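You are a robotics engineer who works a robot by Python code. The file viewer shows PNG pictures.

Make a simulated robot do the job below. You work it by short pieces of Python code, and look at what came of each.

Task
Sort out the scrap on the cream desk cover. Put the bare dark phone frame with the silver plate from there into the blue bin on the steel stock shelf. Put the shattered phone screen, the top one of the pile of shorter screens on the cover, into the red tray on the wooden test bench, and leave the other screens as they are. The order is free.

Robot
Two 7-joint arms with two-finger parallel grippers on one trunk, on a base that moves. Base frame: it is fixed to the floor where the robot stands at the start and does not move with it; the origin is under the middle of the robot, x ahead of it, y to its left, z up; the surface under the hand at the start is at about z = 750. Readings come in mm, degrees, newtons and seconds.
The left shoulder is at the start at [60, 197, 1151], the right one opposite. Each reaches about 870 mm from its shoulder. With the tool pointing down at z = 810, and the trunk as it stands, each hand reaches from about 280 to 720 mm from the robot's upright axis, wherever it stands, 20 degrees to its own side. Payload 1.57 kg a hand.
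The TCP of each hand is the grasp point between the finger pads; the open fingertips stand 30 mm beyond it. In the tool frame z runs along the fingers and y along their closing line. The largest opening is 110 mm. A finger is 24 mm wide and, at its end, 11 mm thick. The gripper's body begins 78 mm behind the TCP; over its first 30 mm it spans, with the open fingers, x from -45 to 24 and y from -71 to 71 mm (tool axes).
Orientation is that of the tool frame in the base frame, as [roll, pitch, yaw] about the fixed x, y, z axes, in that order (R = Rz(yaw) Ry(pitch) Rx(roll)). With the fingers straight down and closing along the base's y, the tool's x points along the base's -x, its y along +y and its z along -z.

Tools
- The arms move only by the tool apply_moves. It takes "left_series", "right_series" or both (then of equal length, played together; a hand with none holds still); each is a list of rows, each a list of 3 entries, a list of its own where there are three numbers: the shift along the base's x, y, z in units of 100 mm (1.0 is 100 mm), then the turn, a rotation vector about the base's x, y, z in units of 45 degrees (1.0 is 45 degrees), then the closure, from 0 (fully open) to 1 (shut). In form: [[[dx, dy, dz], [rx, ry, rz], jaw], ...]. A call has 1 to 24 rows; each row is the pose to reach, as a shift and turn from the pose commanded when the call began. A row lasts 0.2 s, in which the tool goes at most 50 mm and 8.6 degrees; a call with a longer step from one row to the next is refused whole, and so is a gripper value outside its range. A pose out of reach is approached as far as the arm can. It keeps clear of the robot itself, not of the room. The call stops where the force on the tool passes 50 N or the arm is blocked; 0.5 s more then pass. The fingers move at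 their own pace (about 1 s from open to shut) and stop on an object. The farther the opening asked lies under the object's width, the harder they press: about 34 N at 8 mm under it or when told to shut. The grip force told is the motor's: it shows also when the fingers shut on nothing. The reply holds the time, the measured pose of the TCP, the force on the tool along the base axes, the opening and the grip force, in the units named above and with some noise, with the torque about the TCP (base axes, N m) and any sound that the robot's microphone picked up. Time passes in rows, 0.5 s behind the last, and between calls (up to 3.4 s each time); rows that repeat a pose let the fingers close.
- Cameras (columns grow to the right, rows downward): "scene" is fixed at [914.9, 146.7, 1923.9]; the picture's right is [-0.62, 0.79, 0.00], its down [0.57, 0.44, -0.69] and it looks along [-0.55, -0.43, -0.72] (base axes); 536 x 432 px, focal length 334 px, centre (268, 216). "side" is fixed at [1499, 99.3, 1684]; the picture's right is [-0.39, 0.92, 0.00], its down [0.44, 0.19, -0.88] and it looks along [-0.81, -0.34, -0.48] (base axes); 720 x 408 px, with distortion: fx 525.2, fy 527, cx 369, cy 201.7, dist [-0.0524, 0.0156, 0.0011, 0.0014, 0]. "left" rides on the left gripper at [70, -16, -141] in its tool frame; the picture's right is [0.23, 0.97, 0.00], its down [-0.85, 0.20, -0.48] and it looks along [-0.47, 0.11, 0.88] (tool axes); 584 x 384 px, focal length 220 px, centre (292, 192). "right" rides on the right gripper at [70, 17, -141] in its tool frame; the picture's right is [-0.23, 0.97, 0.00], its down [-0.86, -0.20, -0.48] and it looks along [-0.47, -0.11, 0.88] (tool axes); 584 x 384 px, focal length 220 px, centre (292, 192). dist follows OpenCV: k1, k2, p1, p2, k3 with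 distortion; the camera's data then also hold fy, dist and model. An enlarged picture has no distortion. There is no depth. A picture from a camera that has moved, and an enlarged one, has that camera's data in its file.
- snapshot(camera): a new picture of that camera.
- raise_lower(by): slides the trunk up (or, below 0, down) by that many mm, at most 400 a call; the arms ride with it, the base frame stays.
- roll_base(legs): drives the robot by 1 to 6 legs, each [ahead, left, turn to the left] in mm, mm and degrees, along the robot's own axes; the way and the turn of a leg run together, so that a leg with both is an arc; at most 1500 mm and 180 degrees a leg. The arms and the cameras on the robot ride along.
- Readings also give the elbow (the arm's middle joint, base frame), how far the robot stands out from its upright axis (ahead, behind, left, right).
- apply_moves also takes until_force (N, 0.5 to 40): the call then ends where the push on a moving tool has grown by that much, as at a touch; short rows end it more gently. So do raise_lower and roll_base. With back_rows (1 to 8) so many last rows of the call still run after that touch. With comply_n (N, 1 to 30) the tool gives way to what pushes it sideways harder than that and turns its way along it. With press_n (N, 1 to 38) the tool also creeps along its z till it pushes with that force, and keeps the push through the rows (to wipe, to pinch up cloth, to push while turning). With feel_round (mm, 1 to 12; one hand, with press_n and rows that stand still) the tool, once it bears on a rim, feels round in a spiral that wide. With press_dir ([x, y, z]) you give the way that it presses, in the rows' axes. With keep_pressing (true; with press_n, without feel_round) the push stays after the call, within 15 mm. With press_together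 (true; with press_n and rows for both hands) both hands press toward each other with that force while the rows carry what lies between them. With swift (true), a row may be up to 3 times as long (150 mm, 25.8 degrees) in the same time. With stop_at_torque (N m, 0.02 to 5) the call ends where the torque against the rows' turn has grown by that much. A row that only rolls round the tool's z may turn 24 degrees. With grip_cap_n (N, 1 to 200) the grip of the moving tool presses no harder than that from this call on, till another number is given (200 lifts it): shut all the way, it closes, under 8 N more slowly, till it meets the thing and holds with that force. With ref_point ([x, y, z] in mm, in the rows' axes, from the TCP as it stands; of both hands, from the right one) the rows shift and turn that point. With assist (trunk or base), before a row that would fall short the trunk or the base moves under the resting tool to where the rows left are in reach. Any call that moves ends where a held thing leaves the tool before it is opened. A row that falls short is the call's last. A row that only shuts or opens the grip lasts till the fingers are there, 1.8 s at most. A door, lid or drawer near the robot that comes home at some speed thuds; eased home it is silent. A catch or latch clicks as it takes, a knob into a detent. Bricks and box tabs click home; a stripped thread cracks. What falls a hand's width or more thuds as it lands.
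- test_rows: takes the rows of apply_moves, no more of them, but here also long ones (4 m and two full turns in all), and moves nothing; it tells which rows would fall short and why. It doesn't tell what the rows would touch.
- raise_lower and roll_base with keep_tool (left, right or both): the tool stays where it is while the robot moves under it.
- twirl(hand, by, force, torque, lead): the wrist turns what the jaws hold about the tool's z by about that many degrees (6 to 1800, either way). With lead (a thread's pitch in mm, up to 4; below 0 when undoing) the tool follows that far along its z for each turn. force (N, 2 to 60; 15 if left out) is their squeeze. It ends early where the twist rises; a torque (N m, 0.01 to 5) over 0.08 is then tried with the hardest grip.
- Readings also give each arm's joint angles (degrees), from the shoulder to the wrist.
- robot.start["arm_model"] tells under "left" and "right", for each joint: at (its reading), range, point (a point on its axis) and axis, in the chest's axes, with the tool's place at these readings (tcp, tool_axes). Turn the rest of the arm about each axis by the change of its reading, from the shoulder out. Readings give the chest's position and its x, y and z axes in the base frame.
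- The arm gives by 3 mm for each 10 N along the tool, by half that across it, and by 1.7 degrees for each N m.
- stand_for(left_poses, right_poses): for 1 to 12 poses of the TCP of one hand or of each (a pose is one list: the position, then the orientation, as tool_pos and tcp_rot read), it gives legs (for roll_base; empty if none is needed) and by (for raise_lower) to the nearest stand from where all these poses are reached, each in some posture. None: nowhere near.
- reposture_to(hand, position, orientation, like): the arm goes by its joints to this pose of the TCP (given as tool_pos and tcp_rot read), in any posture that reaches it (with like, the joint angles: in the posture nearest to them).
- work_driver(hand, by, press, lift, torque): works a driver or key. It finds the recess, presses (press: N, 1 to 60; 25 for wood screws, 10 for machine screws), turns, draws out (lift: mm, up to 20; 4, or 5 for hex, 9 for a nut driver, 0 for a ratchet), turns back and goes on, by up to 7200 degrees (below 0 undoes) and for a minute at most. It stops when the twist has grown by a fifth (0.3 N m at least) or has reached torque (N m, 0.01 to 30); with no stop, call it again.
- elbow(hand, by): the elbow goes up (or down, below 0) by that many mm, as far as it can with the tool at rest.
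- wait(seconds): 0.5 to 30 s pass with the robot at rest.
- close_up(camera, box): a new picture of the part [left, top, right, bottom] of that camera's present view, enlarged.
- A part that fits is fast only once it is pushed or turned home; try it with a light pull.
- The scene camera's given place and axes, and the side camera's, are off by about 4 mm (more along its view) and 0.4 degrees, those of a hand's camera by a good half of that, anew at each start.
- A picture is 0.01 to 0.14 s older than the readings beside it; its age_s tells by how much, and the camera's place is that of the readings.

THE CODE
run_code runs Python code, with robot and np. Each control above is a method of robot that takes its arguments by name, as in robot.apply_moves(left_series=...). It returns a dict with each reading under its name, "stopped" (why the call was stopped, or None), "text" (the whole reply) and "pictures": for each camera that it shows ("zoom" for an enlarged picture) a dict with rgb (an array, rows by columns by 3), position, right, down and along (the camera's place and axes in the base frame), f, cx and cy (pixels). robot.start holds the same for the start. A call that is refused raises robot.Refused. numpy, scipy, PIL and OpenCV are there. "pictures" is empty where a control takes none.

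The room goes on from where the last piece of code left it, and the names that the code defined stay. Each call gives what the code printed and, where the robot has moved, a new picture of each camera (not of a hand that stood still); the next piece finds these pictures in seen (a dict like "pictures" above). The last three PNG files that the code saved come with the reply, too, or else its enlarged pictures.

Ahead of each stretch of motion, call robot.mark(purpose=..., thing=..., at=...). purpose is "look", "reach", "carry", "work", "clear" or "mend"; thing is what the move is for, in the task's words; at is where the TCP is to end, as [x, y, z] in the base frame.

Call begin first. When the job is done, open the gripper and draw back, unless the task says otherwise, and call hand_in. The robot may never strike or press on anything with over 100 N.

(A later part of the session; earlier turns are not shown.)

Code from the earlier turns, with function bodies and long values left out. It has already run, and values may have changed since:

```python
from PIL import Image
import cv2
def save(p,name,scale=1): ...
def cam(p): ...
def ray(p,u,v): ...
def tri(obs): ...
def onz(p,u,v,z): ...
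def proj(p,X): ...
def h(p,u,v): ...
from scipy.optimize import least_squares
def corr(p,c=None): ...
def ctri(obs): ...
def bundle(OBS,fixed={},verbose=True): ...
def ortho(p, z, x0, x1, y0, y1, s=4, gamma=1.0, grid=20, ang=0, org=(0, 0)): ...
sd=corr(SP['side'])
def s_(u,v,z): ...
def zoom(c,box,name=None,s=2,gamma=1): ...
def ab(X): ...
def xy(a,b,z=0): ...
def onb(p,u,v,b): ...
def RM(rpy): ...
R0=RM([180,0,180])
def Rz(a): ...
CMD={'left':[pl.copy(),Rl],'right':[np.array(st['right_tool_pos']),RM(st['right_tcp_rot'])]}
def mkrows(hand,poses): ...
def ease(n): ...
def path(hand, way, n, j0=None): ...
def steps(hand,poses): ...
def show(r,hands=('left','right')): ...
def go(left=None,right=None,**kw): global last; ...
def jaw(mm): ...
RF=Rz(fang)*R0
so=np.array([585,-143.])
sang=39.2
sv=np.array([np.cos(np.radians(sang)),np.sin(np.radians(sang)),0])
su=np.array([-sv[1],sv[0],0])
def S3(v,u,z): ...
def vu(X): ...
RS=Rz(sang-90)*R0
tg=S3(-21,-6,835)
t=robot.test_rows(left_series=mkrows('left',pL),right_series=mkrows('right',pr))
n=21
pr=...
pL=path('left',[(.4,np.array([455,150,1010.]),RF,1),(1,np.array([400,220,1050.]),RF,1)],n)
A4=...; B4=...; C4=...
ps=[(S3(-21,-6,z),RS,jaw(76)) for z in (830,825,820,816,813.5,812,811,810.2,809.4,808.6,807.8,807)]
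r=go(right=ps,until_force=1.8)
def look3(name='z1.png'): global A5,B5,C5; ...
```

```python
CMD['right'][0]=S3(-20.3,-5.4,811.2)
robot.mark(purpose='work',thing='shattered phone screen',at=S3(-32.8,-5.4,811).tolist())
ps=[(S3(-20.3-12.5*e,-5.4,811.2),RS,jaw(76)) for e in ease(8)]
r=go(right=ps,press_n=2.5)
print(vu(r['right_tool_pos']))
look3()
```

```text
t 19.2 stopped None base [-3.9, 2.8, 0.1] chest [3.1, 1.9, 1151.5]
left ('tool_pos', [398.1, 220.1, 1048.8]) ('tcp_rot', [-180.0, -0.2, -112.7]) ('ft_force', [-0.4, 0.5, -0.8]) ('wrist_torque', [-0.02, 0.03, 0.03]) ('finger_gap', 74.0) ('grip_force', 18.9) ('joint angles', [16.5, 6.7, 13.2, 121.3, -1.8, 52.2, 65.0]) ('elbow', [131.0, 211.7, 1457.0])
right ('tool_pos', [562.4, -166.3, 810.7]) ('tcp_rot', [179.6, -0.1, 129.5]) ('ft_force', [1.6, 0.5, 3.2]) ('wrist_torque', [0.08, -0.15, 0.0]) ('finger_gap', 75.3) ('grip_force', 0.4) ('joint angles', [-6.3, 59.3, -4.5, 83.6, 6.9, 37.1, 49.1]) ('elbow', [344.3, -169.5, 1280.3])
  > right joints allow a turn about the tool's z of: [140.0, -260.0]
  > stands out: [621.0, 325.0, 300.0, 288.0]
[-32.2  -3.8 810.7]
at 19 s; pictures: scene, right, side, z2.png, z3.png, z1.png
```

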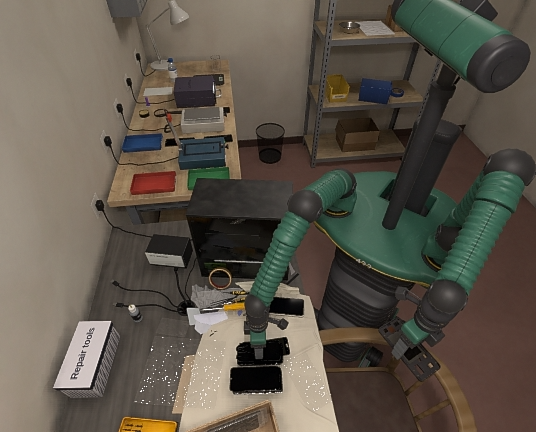

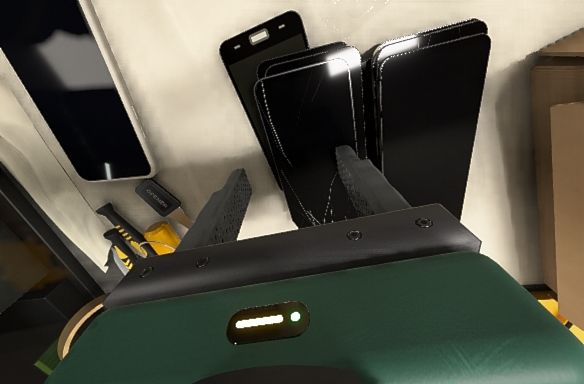

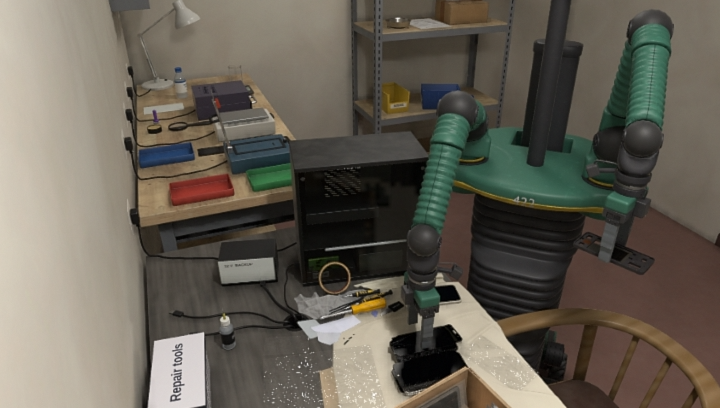

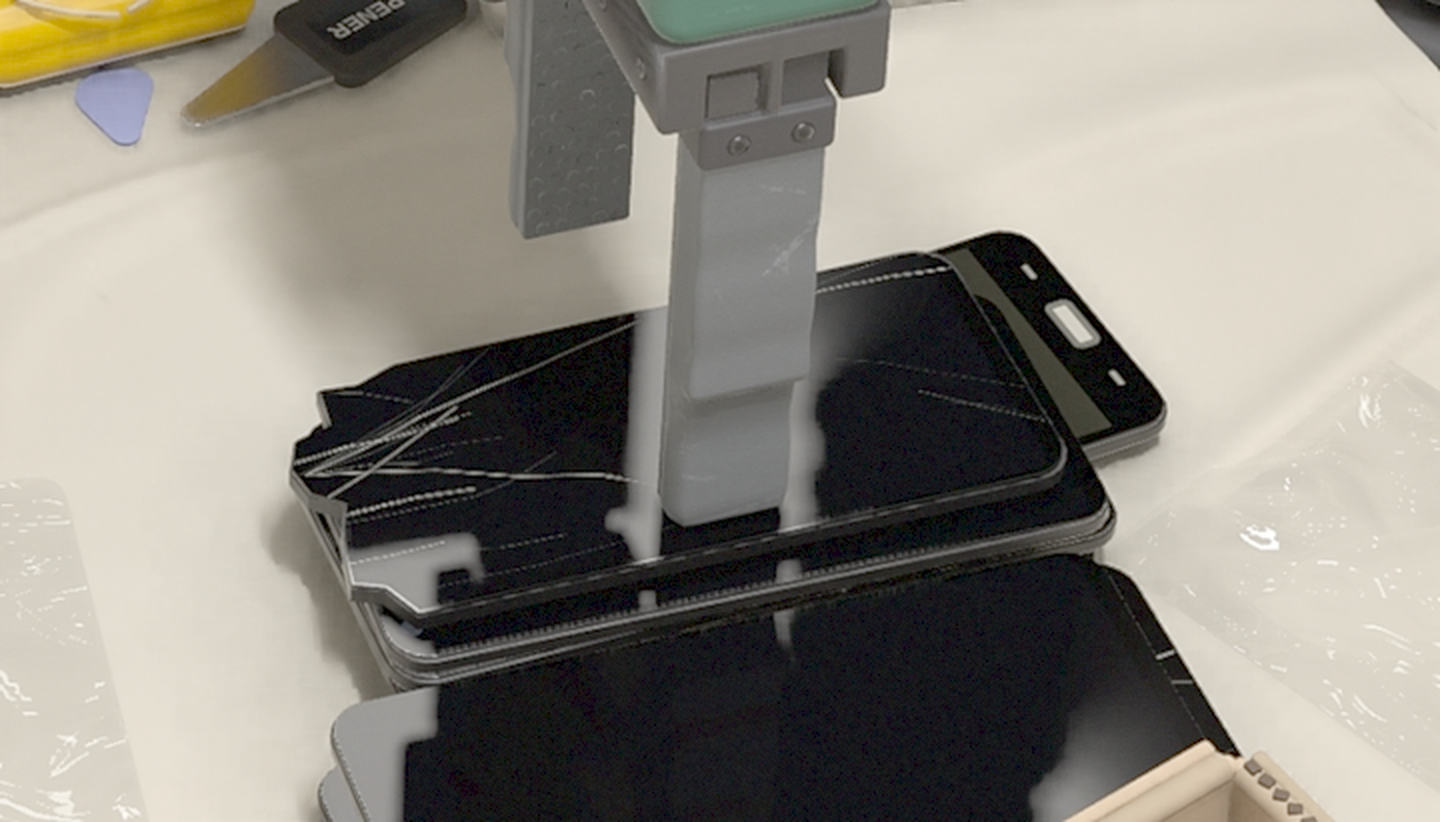

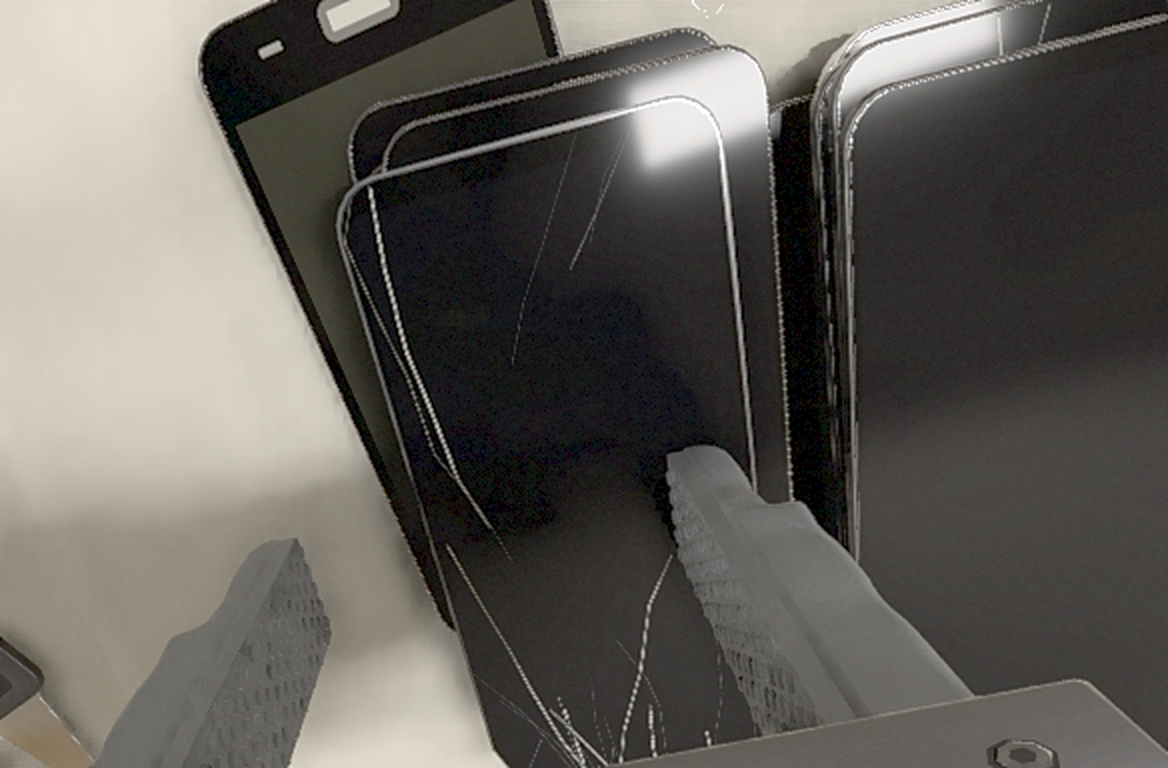

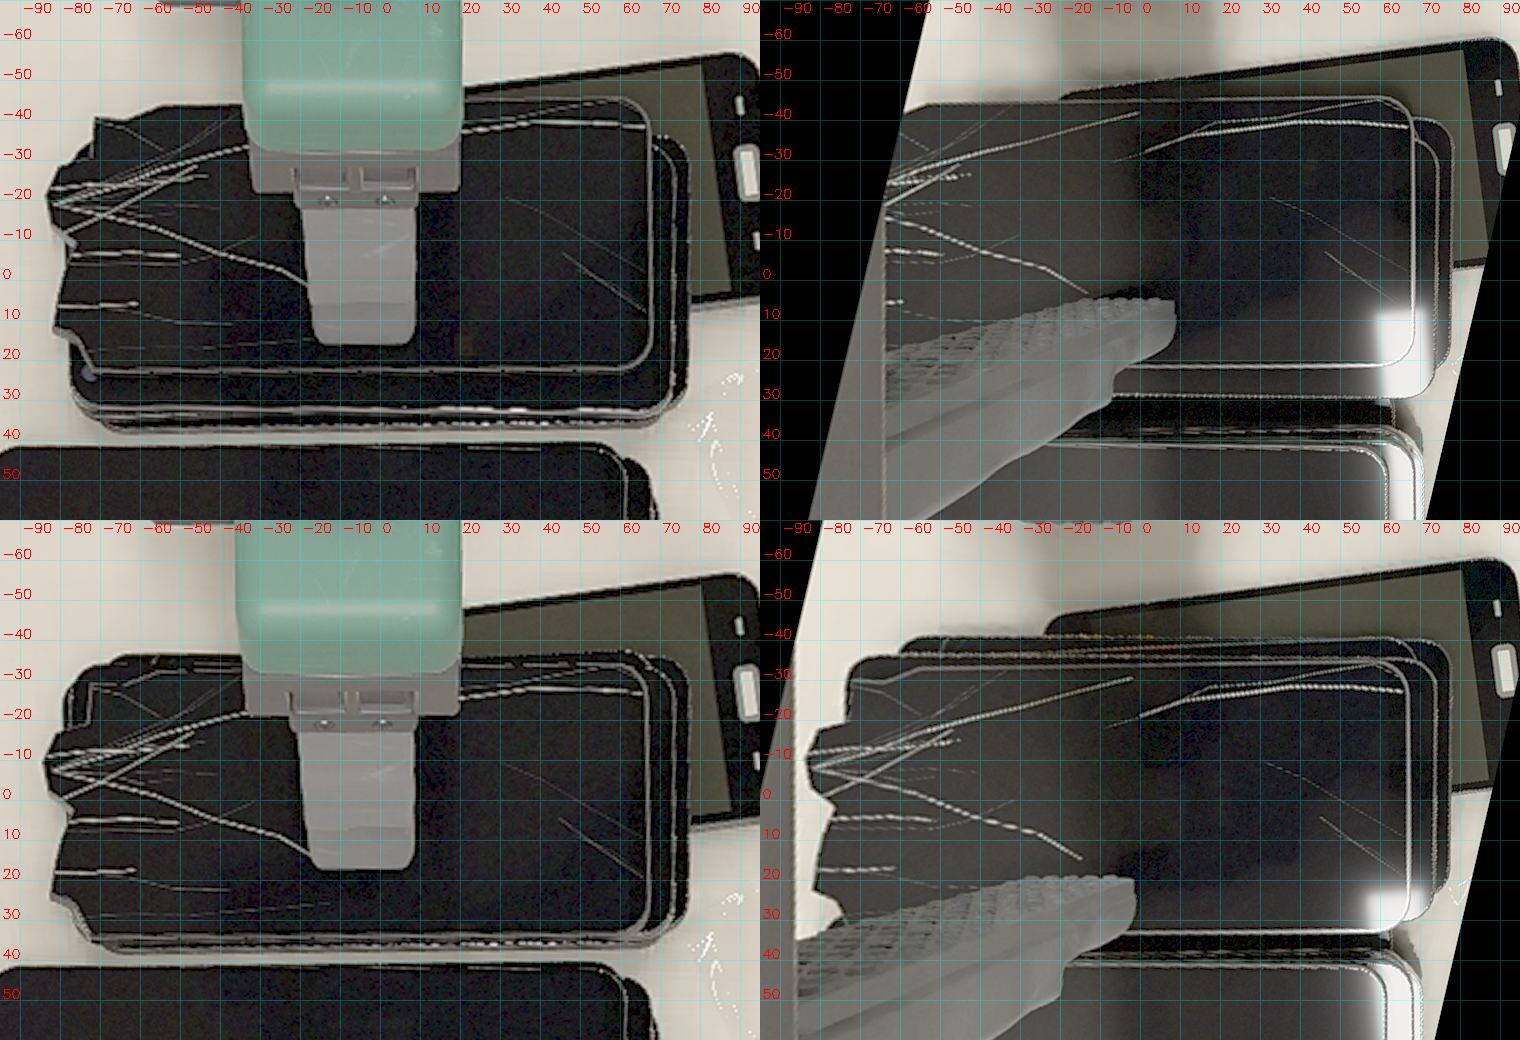

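```python
CMD['right'][0]=S3(-32.6,-4.2,810.0)
robot.mark(purpose='reach',thing='shattered phone screen',at=S3(-10.9,-4.5,807.7).tolist())
ps=[(S3(v,-4.4,z),RS,jaw(76)) for v,z in ((-32.5,814),(-30.5,818),(-24,820),(-16,819.5),(-11.8,817),(-10.9,813.5))]
r=go(right=ps)
print(vu(r['right_tool_pos']))
look3()
```

```text
t 20.9 stopped None base [-3.9, 2.8, 0.1] chest [3.6, 1.5, 1151.5]
left ('tool_pos', [398.5, 219.8, 1048.7]) ('tcp_rot', [-180.0, -0.2, -112.7]) ('ft_force', [-0.2, -0.1, 0.6]) ('wrist_torque', [0.01, 0.03, 0.01]) ('finger_gap', 74.0) ('grip_force', 19.2) ('joint angles', [16.5, 6.6, 13.2, 121.3, -1.8, 52.2, 64.9]) ('elbow', [131.0, 211.7, 1457.0])
right ('tool_pos', [580.4, -153.9, 812.8]) ('tcp_rot', [-180.0, -0.2, 129.4]) ('ft_force', [-0.7, -0.5, -0.6]) ('wrist_torque', [-0.02, -0.02, -0.03]) ('finger_gap', 75.0) ('grip_force', 0.0) ('joint angles', [-7.8, 61.6, -5.0, 77.7, 6.9, 41.0, 50.9]) ('elbow', [346.3, -159.1, 1267.7])
  > right joints allow a turn about the tool's z of: [140.0, -260.0]
  > stands out: [638.0, 324.0, 300.0, 288.0]
[-10.5  -5.5 812.8]
at 21 s; pictures: scene, right, side, z2.png, z3.png, z1.png
```

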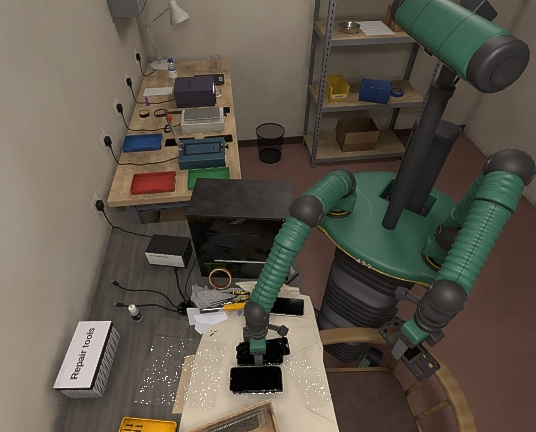

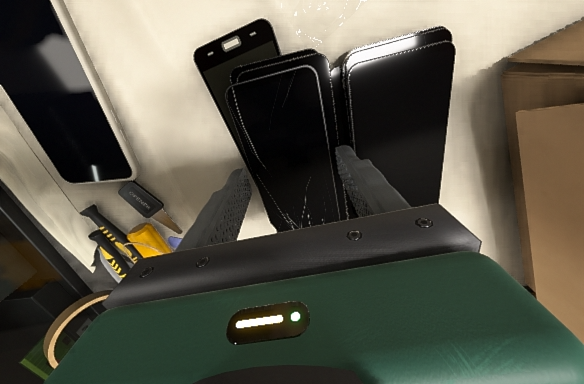

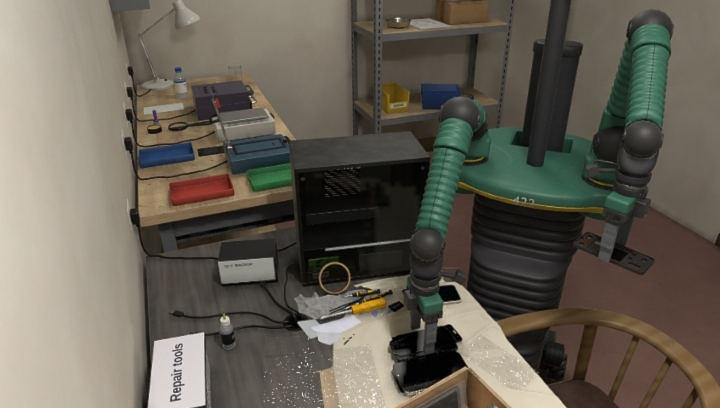

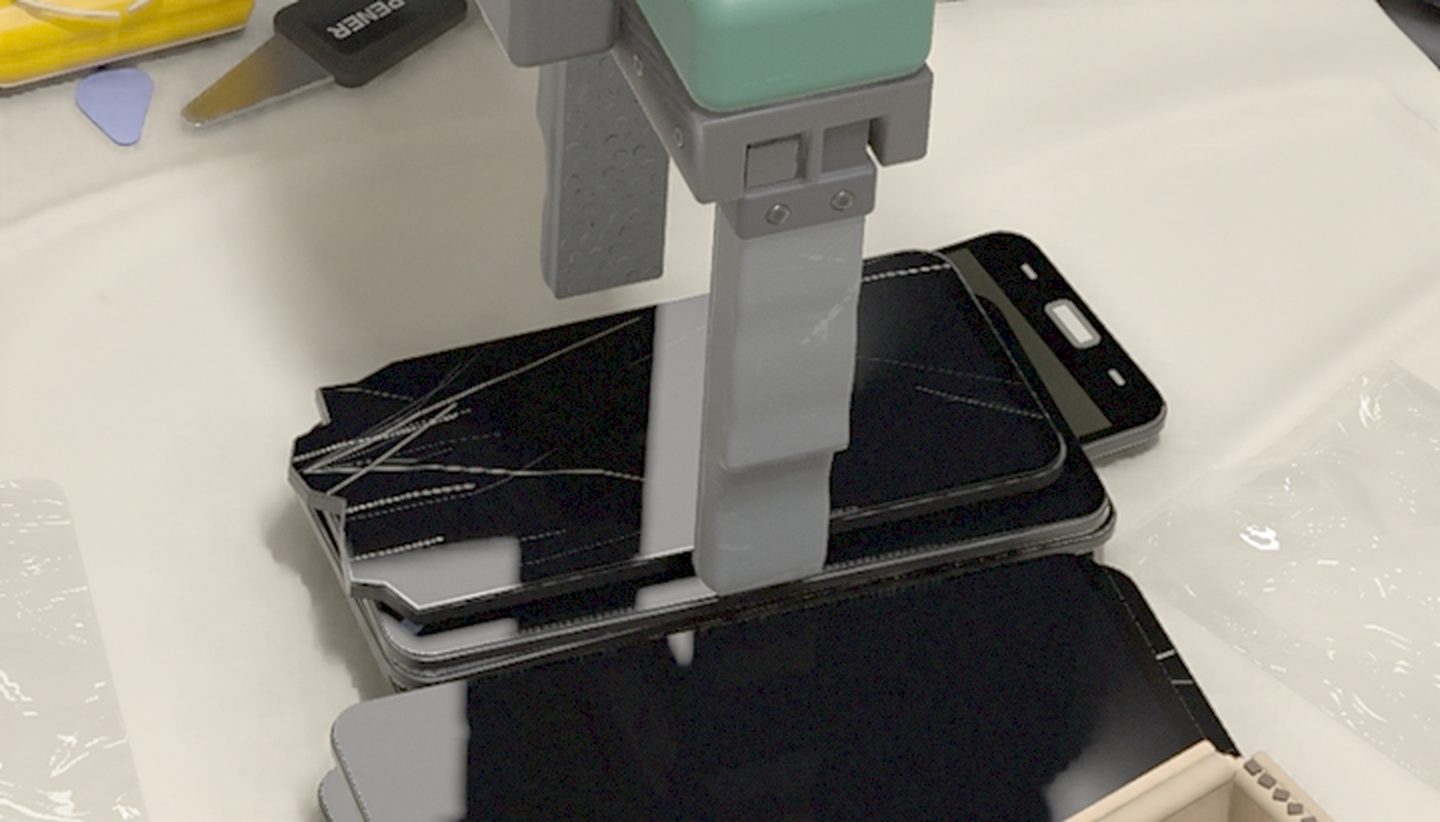

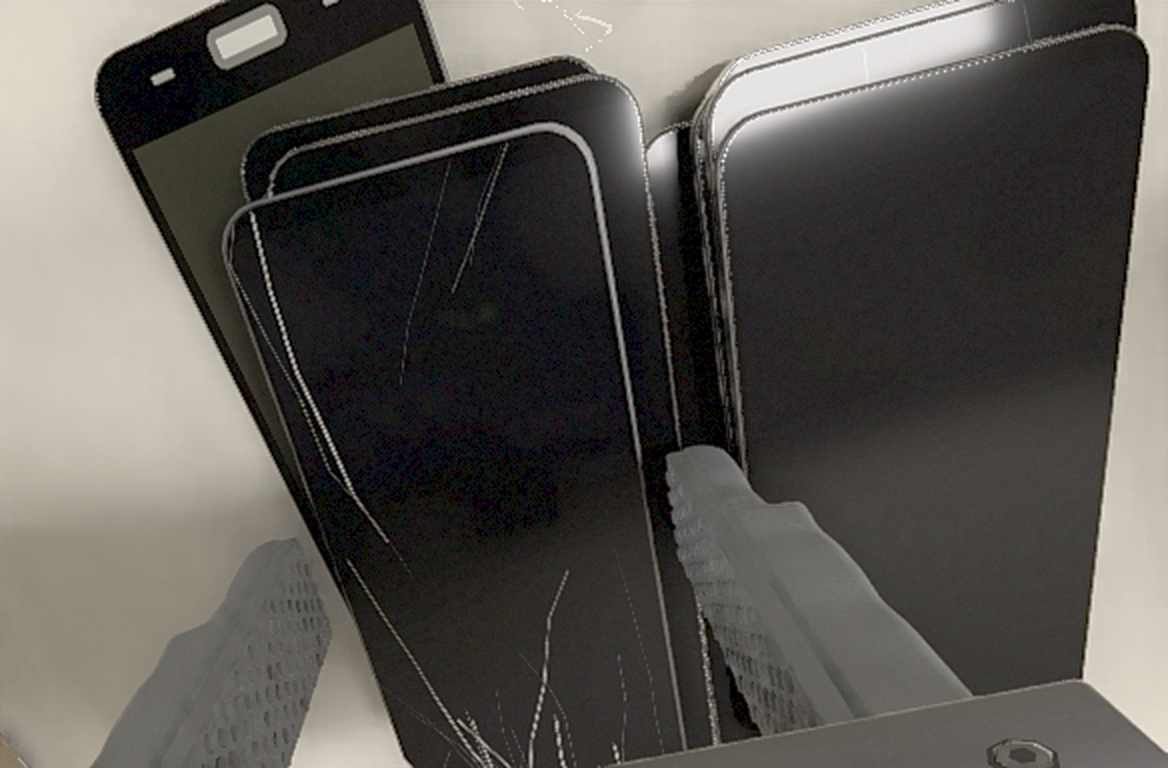

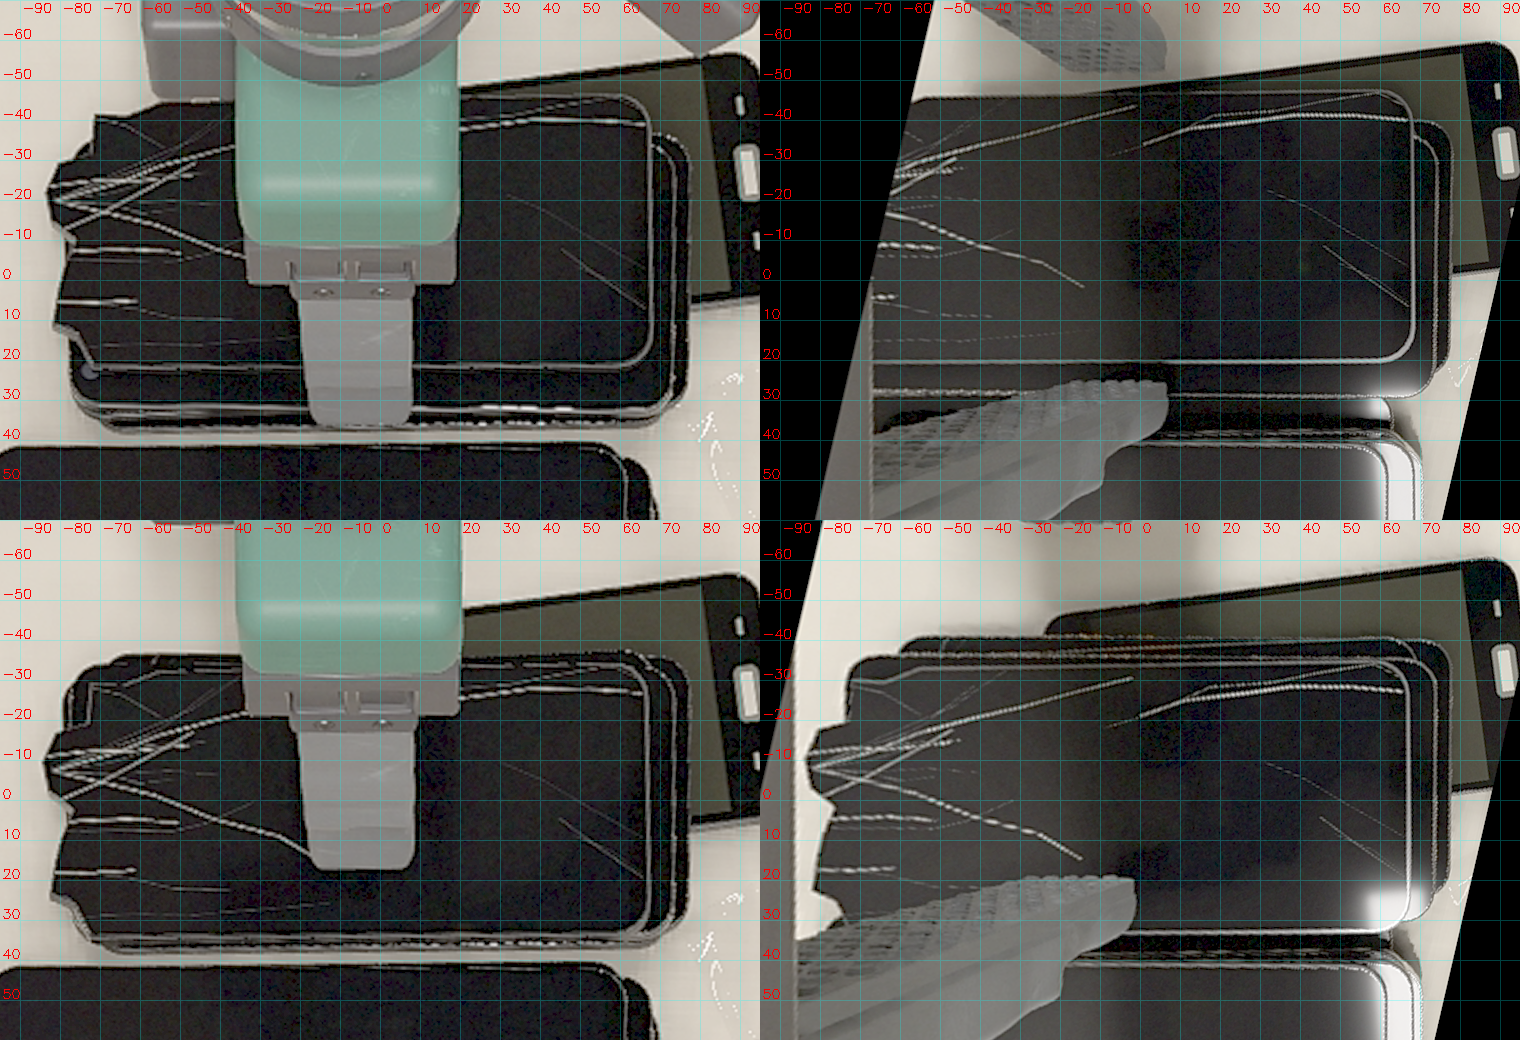

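```python
CMD['right'][0]=S3(-10.6,-5.4,812.7)
ps=[(S3(-10.8,-5.4,z),RS,jaw(76)) for z in (810.8,809.2,808.1,807.5)]
r=go(right=ps,until_force=2.5)
print(vu(r['right_tool_pos']))
look3()
```

```text
t 21.8 stopped None base [-3.9, 2.8, 0.1] chest [3.6, 1.5, 1151.4]
left ('tool_pos', [398.4, 219.8, 1048.7]) ('tcp_rot', [-180.0, -0.2, -112.7]) ('ft_force', [-0.2, 0.0, -0.7]) ('wrist_torque', [0.0, 0.01, -0.01]) ('finger_gap', 74.0) ('grip_force', 19.2) ('joint angles', [16.5, 6.6, 13.2, 121.3, -1.8, 52.2, 64.9]) ('elbow', [131.0, 211.7, 1457.0])
right ('tool_pos', [579.8, -155.1, 807.7]) ('tcp_rot', [-180.0, -0.2, 129.4]) ('ft_force', [-0.5, -0.8, -0.5]) ('wrist_torque', [0.0, -0.01, -0.01]) ('finger_gap', 75.0) ('grip_force', 0.0) ('joint angles', [-7.8, 62.0, -4.9, 77.6, 6.9, 40.6, 50.8]) ('elbow', [351.7, -161.6, 1266.1])
  > right joints allow a turn about the tool's z of: [140.0, -260.0]
  > stands out: [638.0, 324.0, 300.0, 288.0]
[-11.7  -6.1 807.7]
at 22 s; pictures: scene, right, side, z2.png, z3.png, z1.png
```

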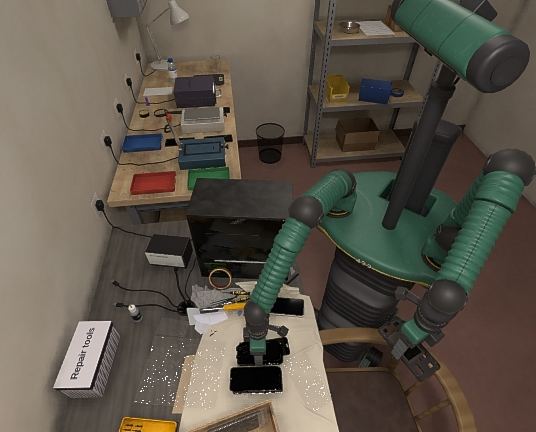

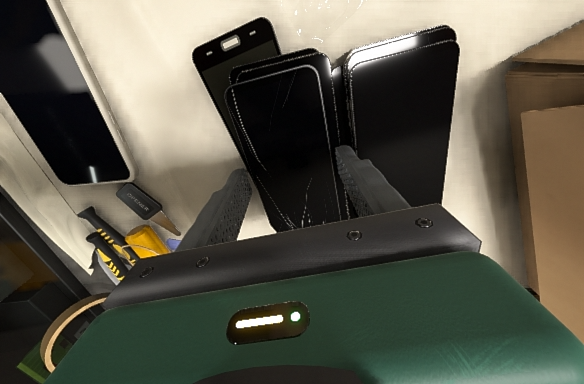

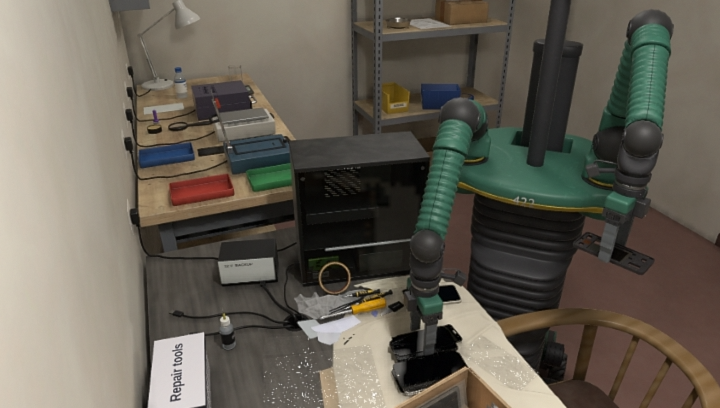

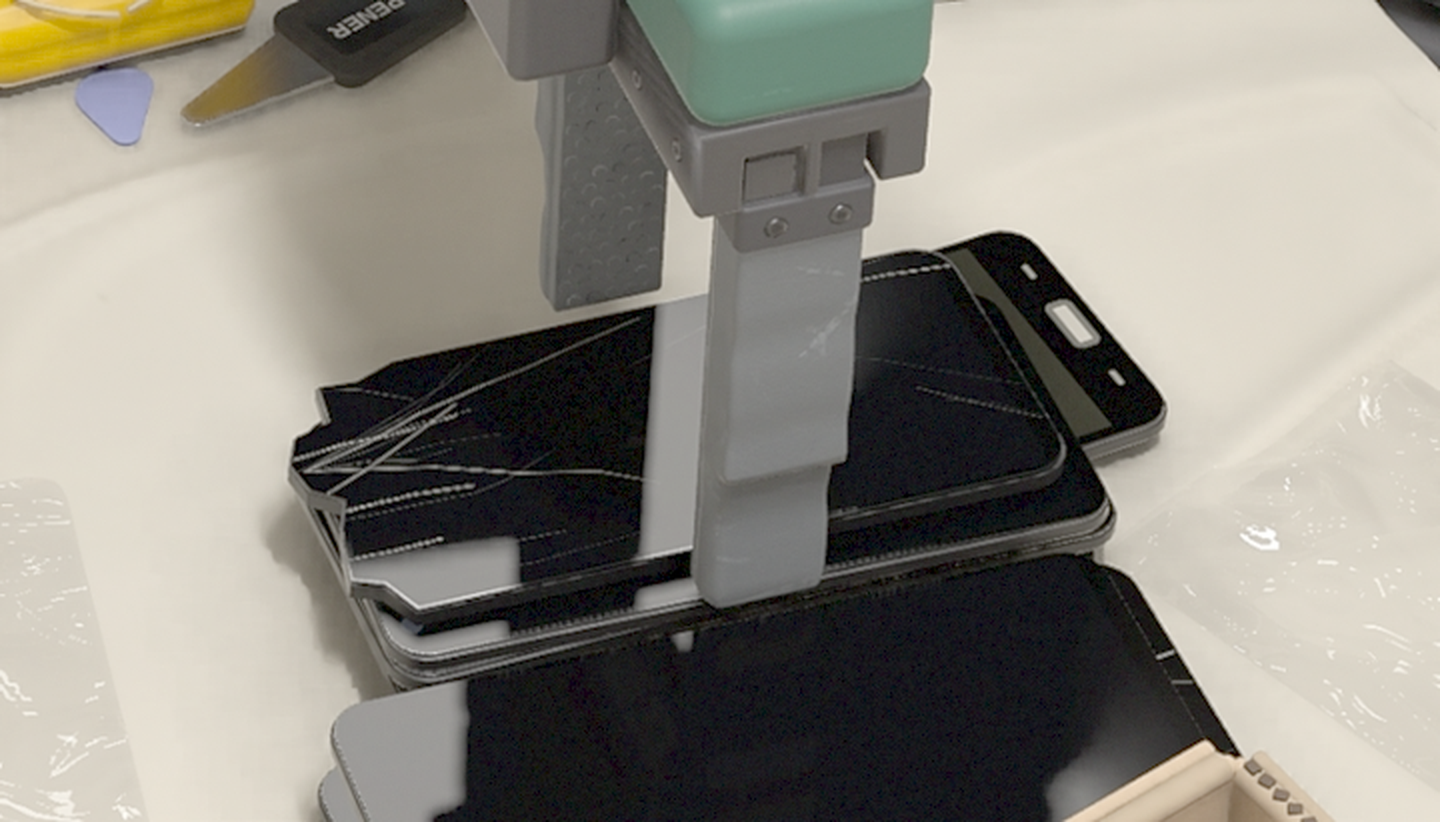

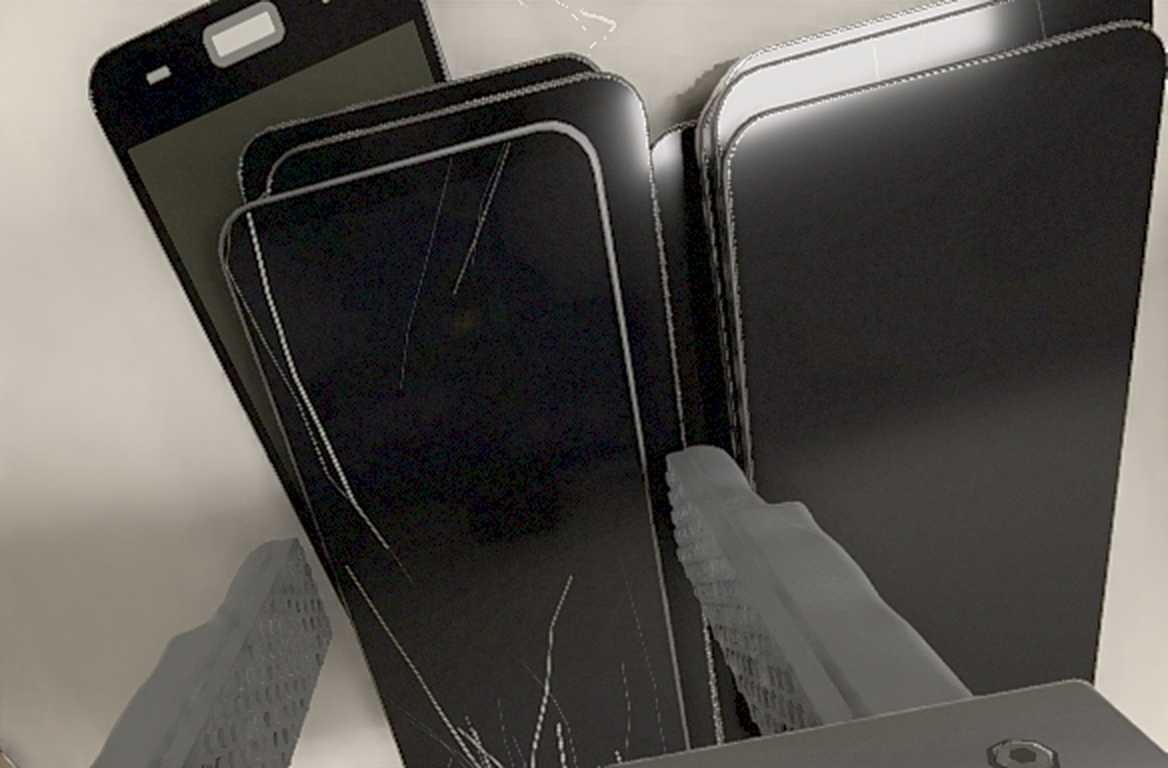

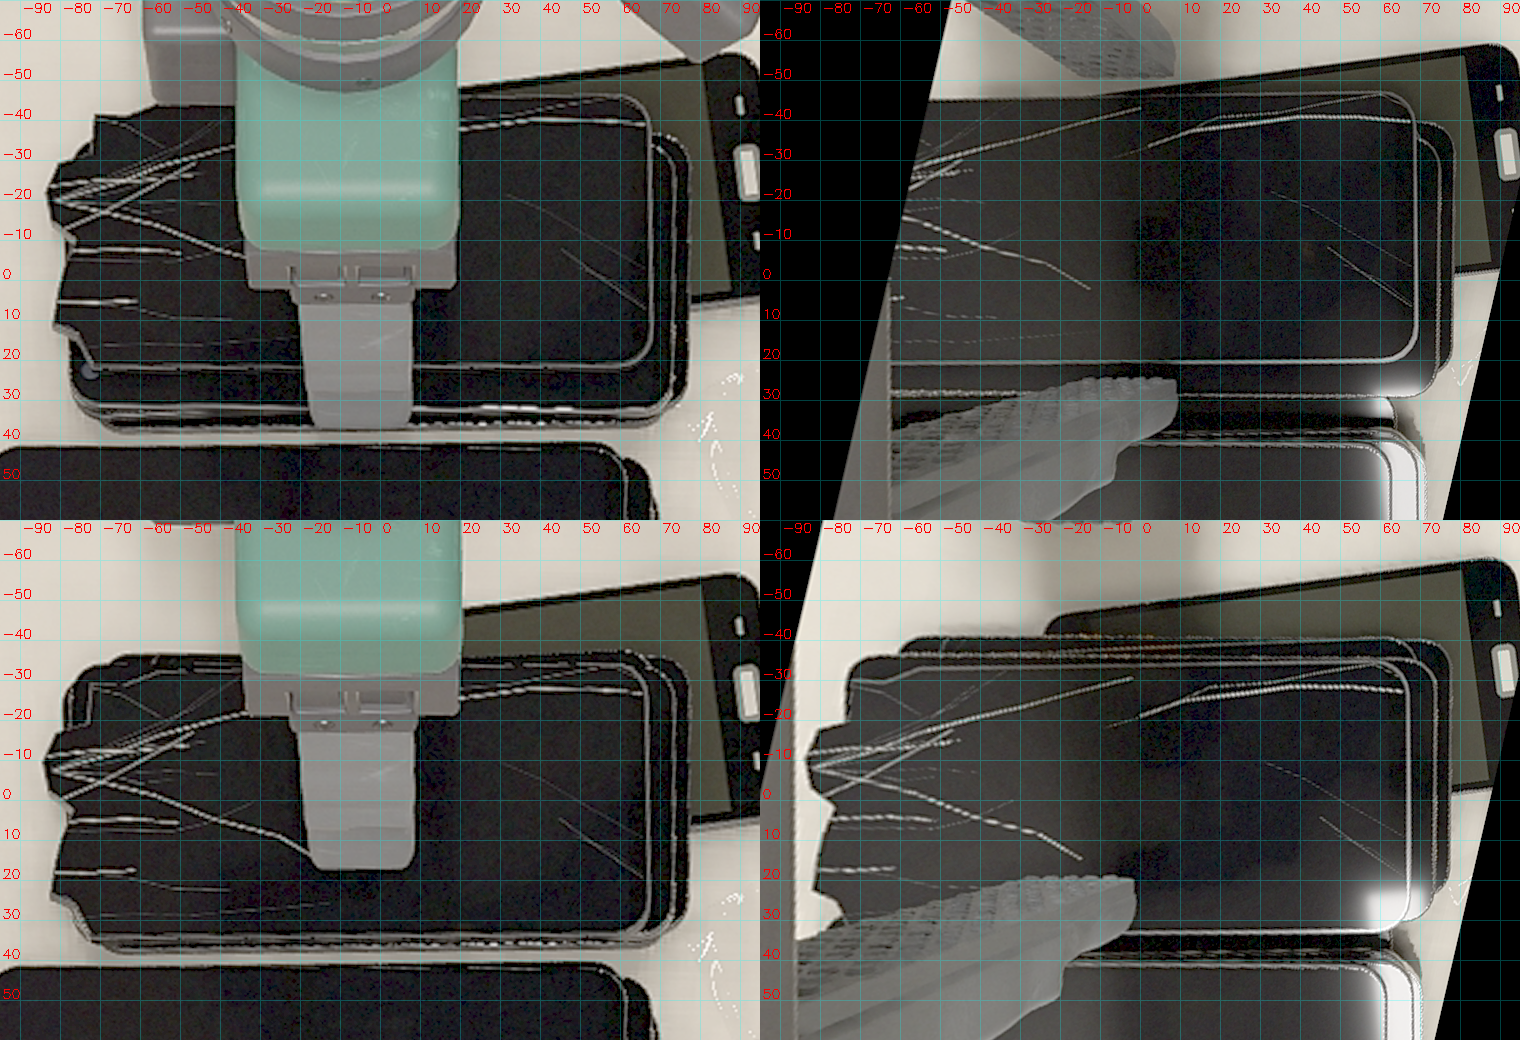

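```python
def toolcam(p,r,hand):
    q=corr(p);Rt=RM(r[hand+'_tcp_rot']);t=np.array(r[hand+'_tool_pos'])
    o=dict(q);o['position']=Rt.inv().apply(q['position']-t)
    for k in ('right','down','along'): o[k]=Rt.inv().apply(q[k])
    return o
tc=toolcam(C5,r,'right');print(tc['position'])
uv0=np.array([(570,269),(512,365),(489,527),(447,546),(369,189),(672,556)])/2
uv1=np.array([(456,293),(401,389),(387,547),(347,567),(249,213),(571,576)])/2
uv2=np.array([(454,292),(401,385),(387,542),(348,561),(252,213),(567,571)])/2
X0=np.array([onz(tc,*q,30) for q in uv0])
for uvx in (uv1,uv2):
    s=least_squares(lambda x:(proj(tc,Rz(x[3]).apply(X0)+x[:3])-uvx).ravel(),np.zeros(4));print(np.round(s.x,2).tolist(),np.abs(s.fun).max())
cB=corr(B5)
print('near finger bottom edge on z planes',[vu(onz(cB,556/2,310/2,z)) for z in (780,778,776)])
save(dict(rgb=255*(np.asarray(A5['rgb'])/255.)**.5),'z1.png',2)
T=zoom('side',[385,335,425,365],'z2.png',gamma=.45)
```

```text
[  73.1   15.4 -141.5]
[1.06, -21.37, -1.88, 0.27] 0.7419768613424083
[0.93, -21.87, 1.65, 0.36] 0.6151826735056147
near finger bottom edge on z planes [array([-49.6, -17. , 780. ]), array([-51.6, -16.2, 778. ]), array([-53.6, -15.3, 776. ])]
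at 22 s; pictures: z1.png, z2.png
```

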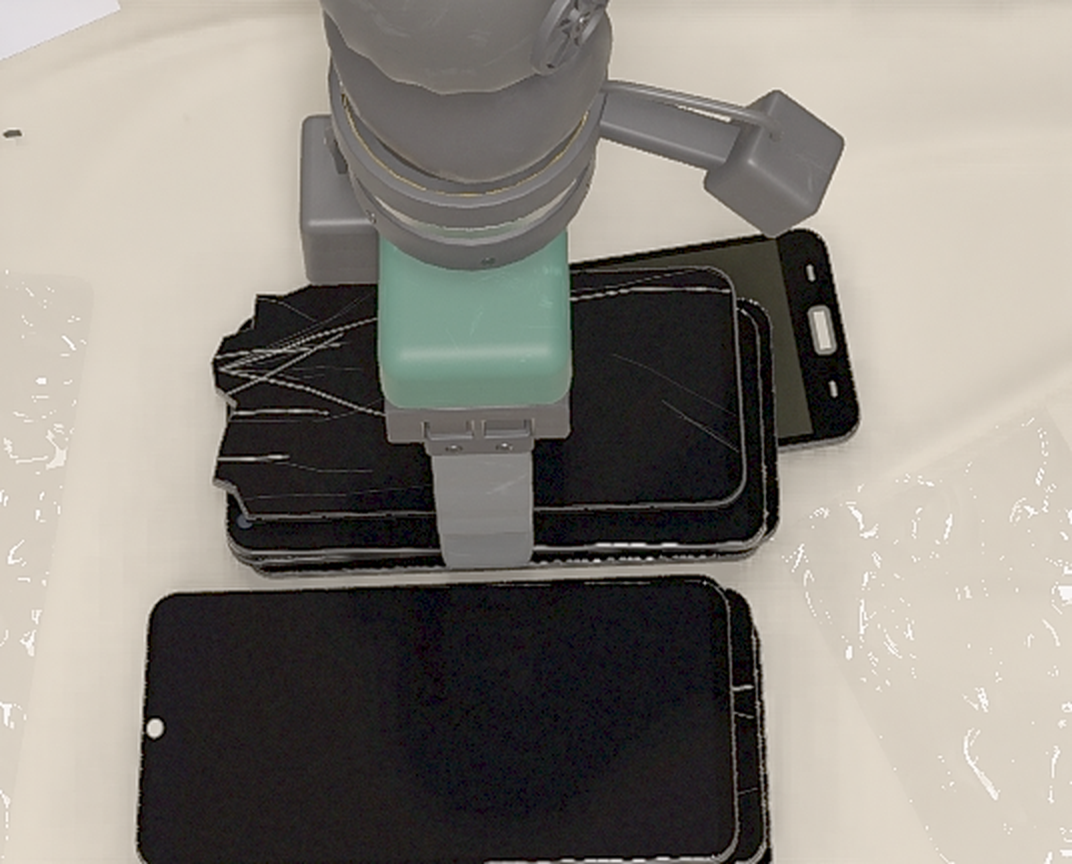

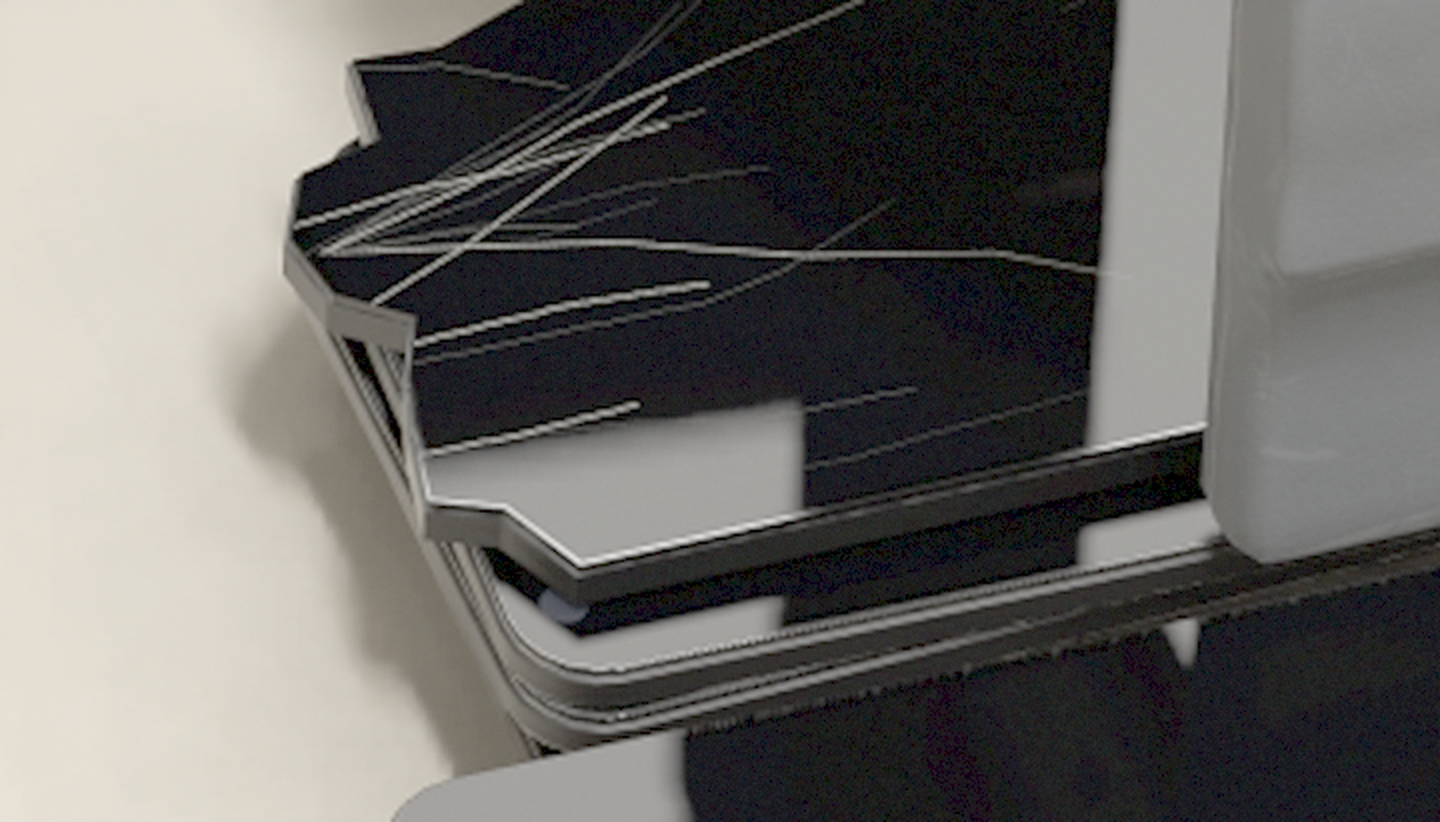

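```python
C_prev=C5
ps=[(S3(-10.8,-5.4,z),RS,jaw(76)) for z in (806.4,805.7)]
r=go(right=ps,until_force=2.5)
print(vu(r['right_tool_pos']))
look3()
def track(pa,pb,uv,w=14,sr=12):
    ga=cv2.cvtColor(np.asarray(pa['rgb']).astype('uint8'),cv2.COLOR_RGB2GRAY).astype('float32');gb=cv2.cvtColor(np.asarray(pb['rgb']).astype('uint8'),cv2.COLOR_RGB2GRAY).astype('float32')
    ga=cv2.resize(ga,None,fx=4,fy=4,interpolation=cv2.INTER_CUBIC);gb=cv2.resize(gb,None,fx=4,fy=4,interpolation=cv2.INTER_CUBIC)
    out=[]
    for u,v in np.round(uv*4).astype(int):
        t=ga[v-4*w:v+4*w,u-4*w:u+4*w];s=gb[v-4*(w+sr):v+4*(w+sr),u-4*(w+sr):u+4*(w+sr)]
        m=cv2.matchTemplate(s,t,cv2.TM_CCOEFF_NORMED);_,q,_,l=cv2.minMaxLoc(m);out.append([(u+l[0]-4*sr)/4,(v+l[1]-4*sr)/4])
    return np.array(out)
uv3=track(C_prev,C5,uv1);print(uv3*2)
s=least_squares(lambda x:(proj(tc,Rz(x[3]).apply(X0)+x[:3])-uv3).ravel(),np.zeros(4));print(np.round(s.x,2).tolist(),np.abs(s.fun).max())
```

```text
t 22.7 stopped None base [-3.9, 2.8, 0.1] chest [3.5, 1.6, 1151.5]
left ('tool_pos', [398.4, 219.8, 1048.7]) ('tcp_rot', [-180.0, -0.2, -112.7]) ('ft_force', [0.2, -0.2, -0.2]) ('wrist_torque', [-0.03, -0.03, 0.0]) ('finger_gap', 74.0) ('grip_force', 19.8) ('joint angles', [16.5, 6.6, 13.2, 121.3, -1.8, 52.2, 64.9]) ('elbow', [131.0, 211.7, 1457.0])
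right ('tool_pos', [579.3, -152.6, 806.1]) ('tcp_rot', [-180.0, -0.2, 129.4]) ('ft_force', [-0.3, 0.6, -0.4]) ('wrist_torque', [0.0, -0.03, -0.02]) ('finger_gap', 75.0) ('grip_force', 0.0) ('joint angles', [-7.8, 62.4, -4.9, 77.3, 6.9, 40.5, 50.9]) ('elbow', [348.4, -159.2, 1262.1])
  > right joints allow a turn about the tool's z of: [140.0, -260.0]
  > stands out: [638.0, 324.0, 300.0, 288.0]
[-10.5  -3.8 806.1]
[[452.  300. ]
 [399.  383. ]
 [383.  553. ]
 [345.  577. ]
 [243.  216.5]
 [569.  585.5]]
[0.98, -21.81, -4.78, 0.33] 4.677443477655714
at 23 s; pictures: scene, side, z2.png, z3.png, z1.png
```

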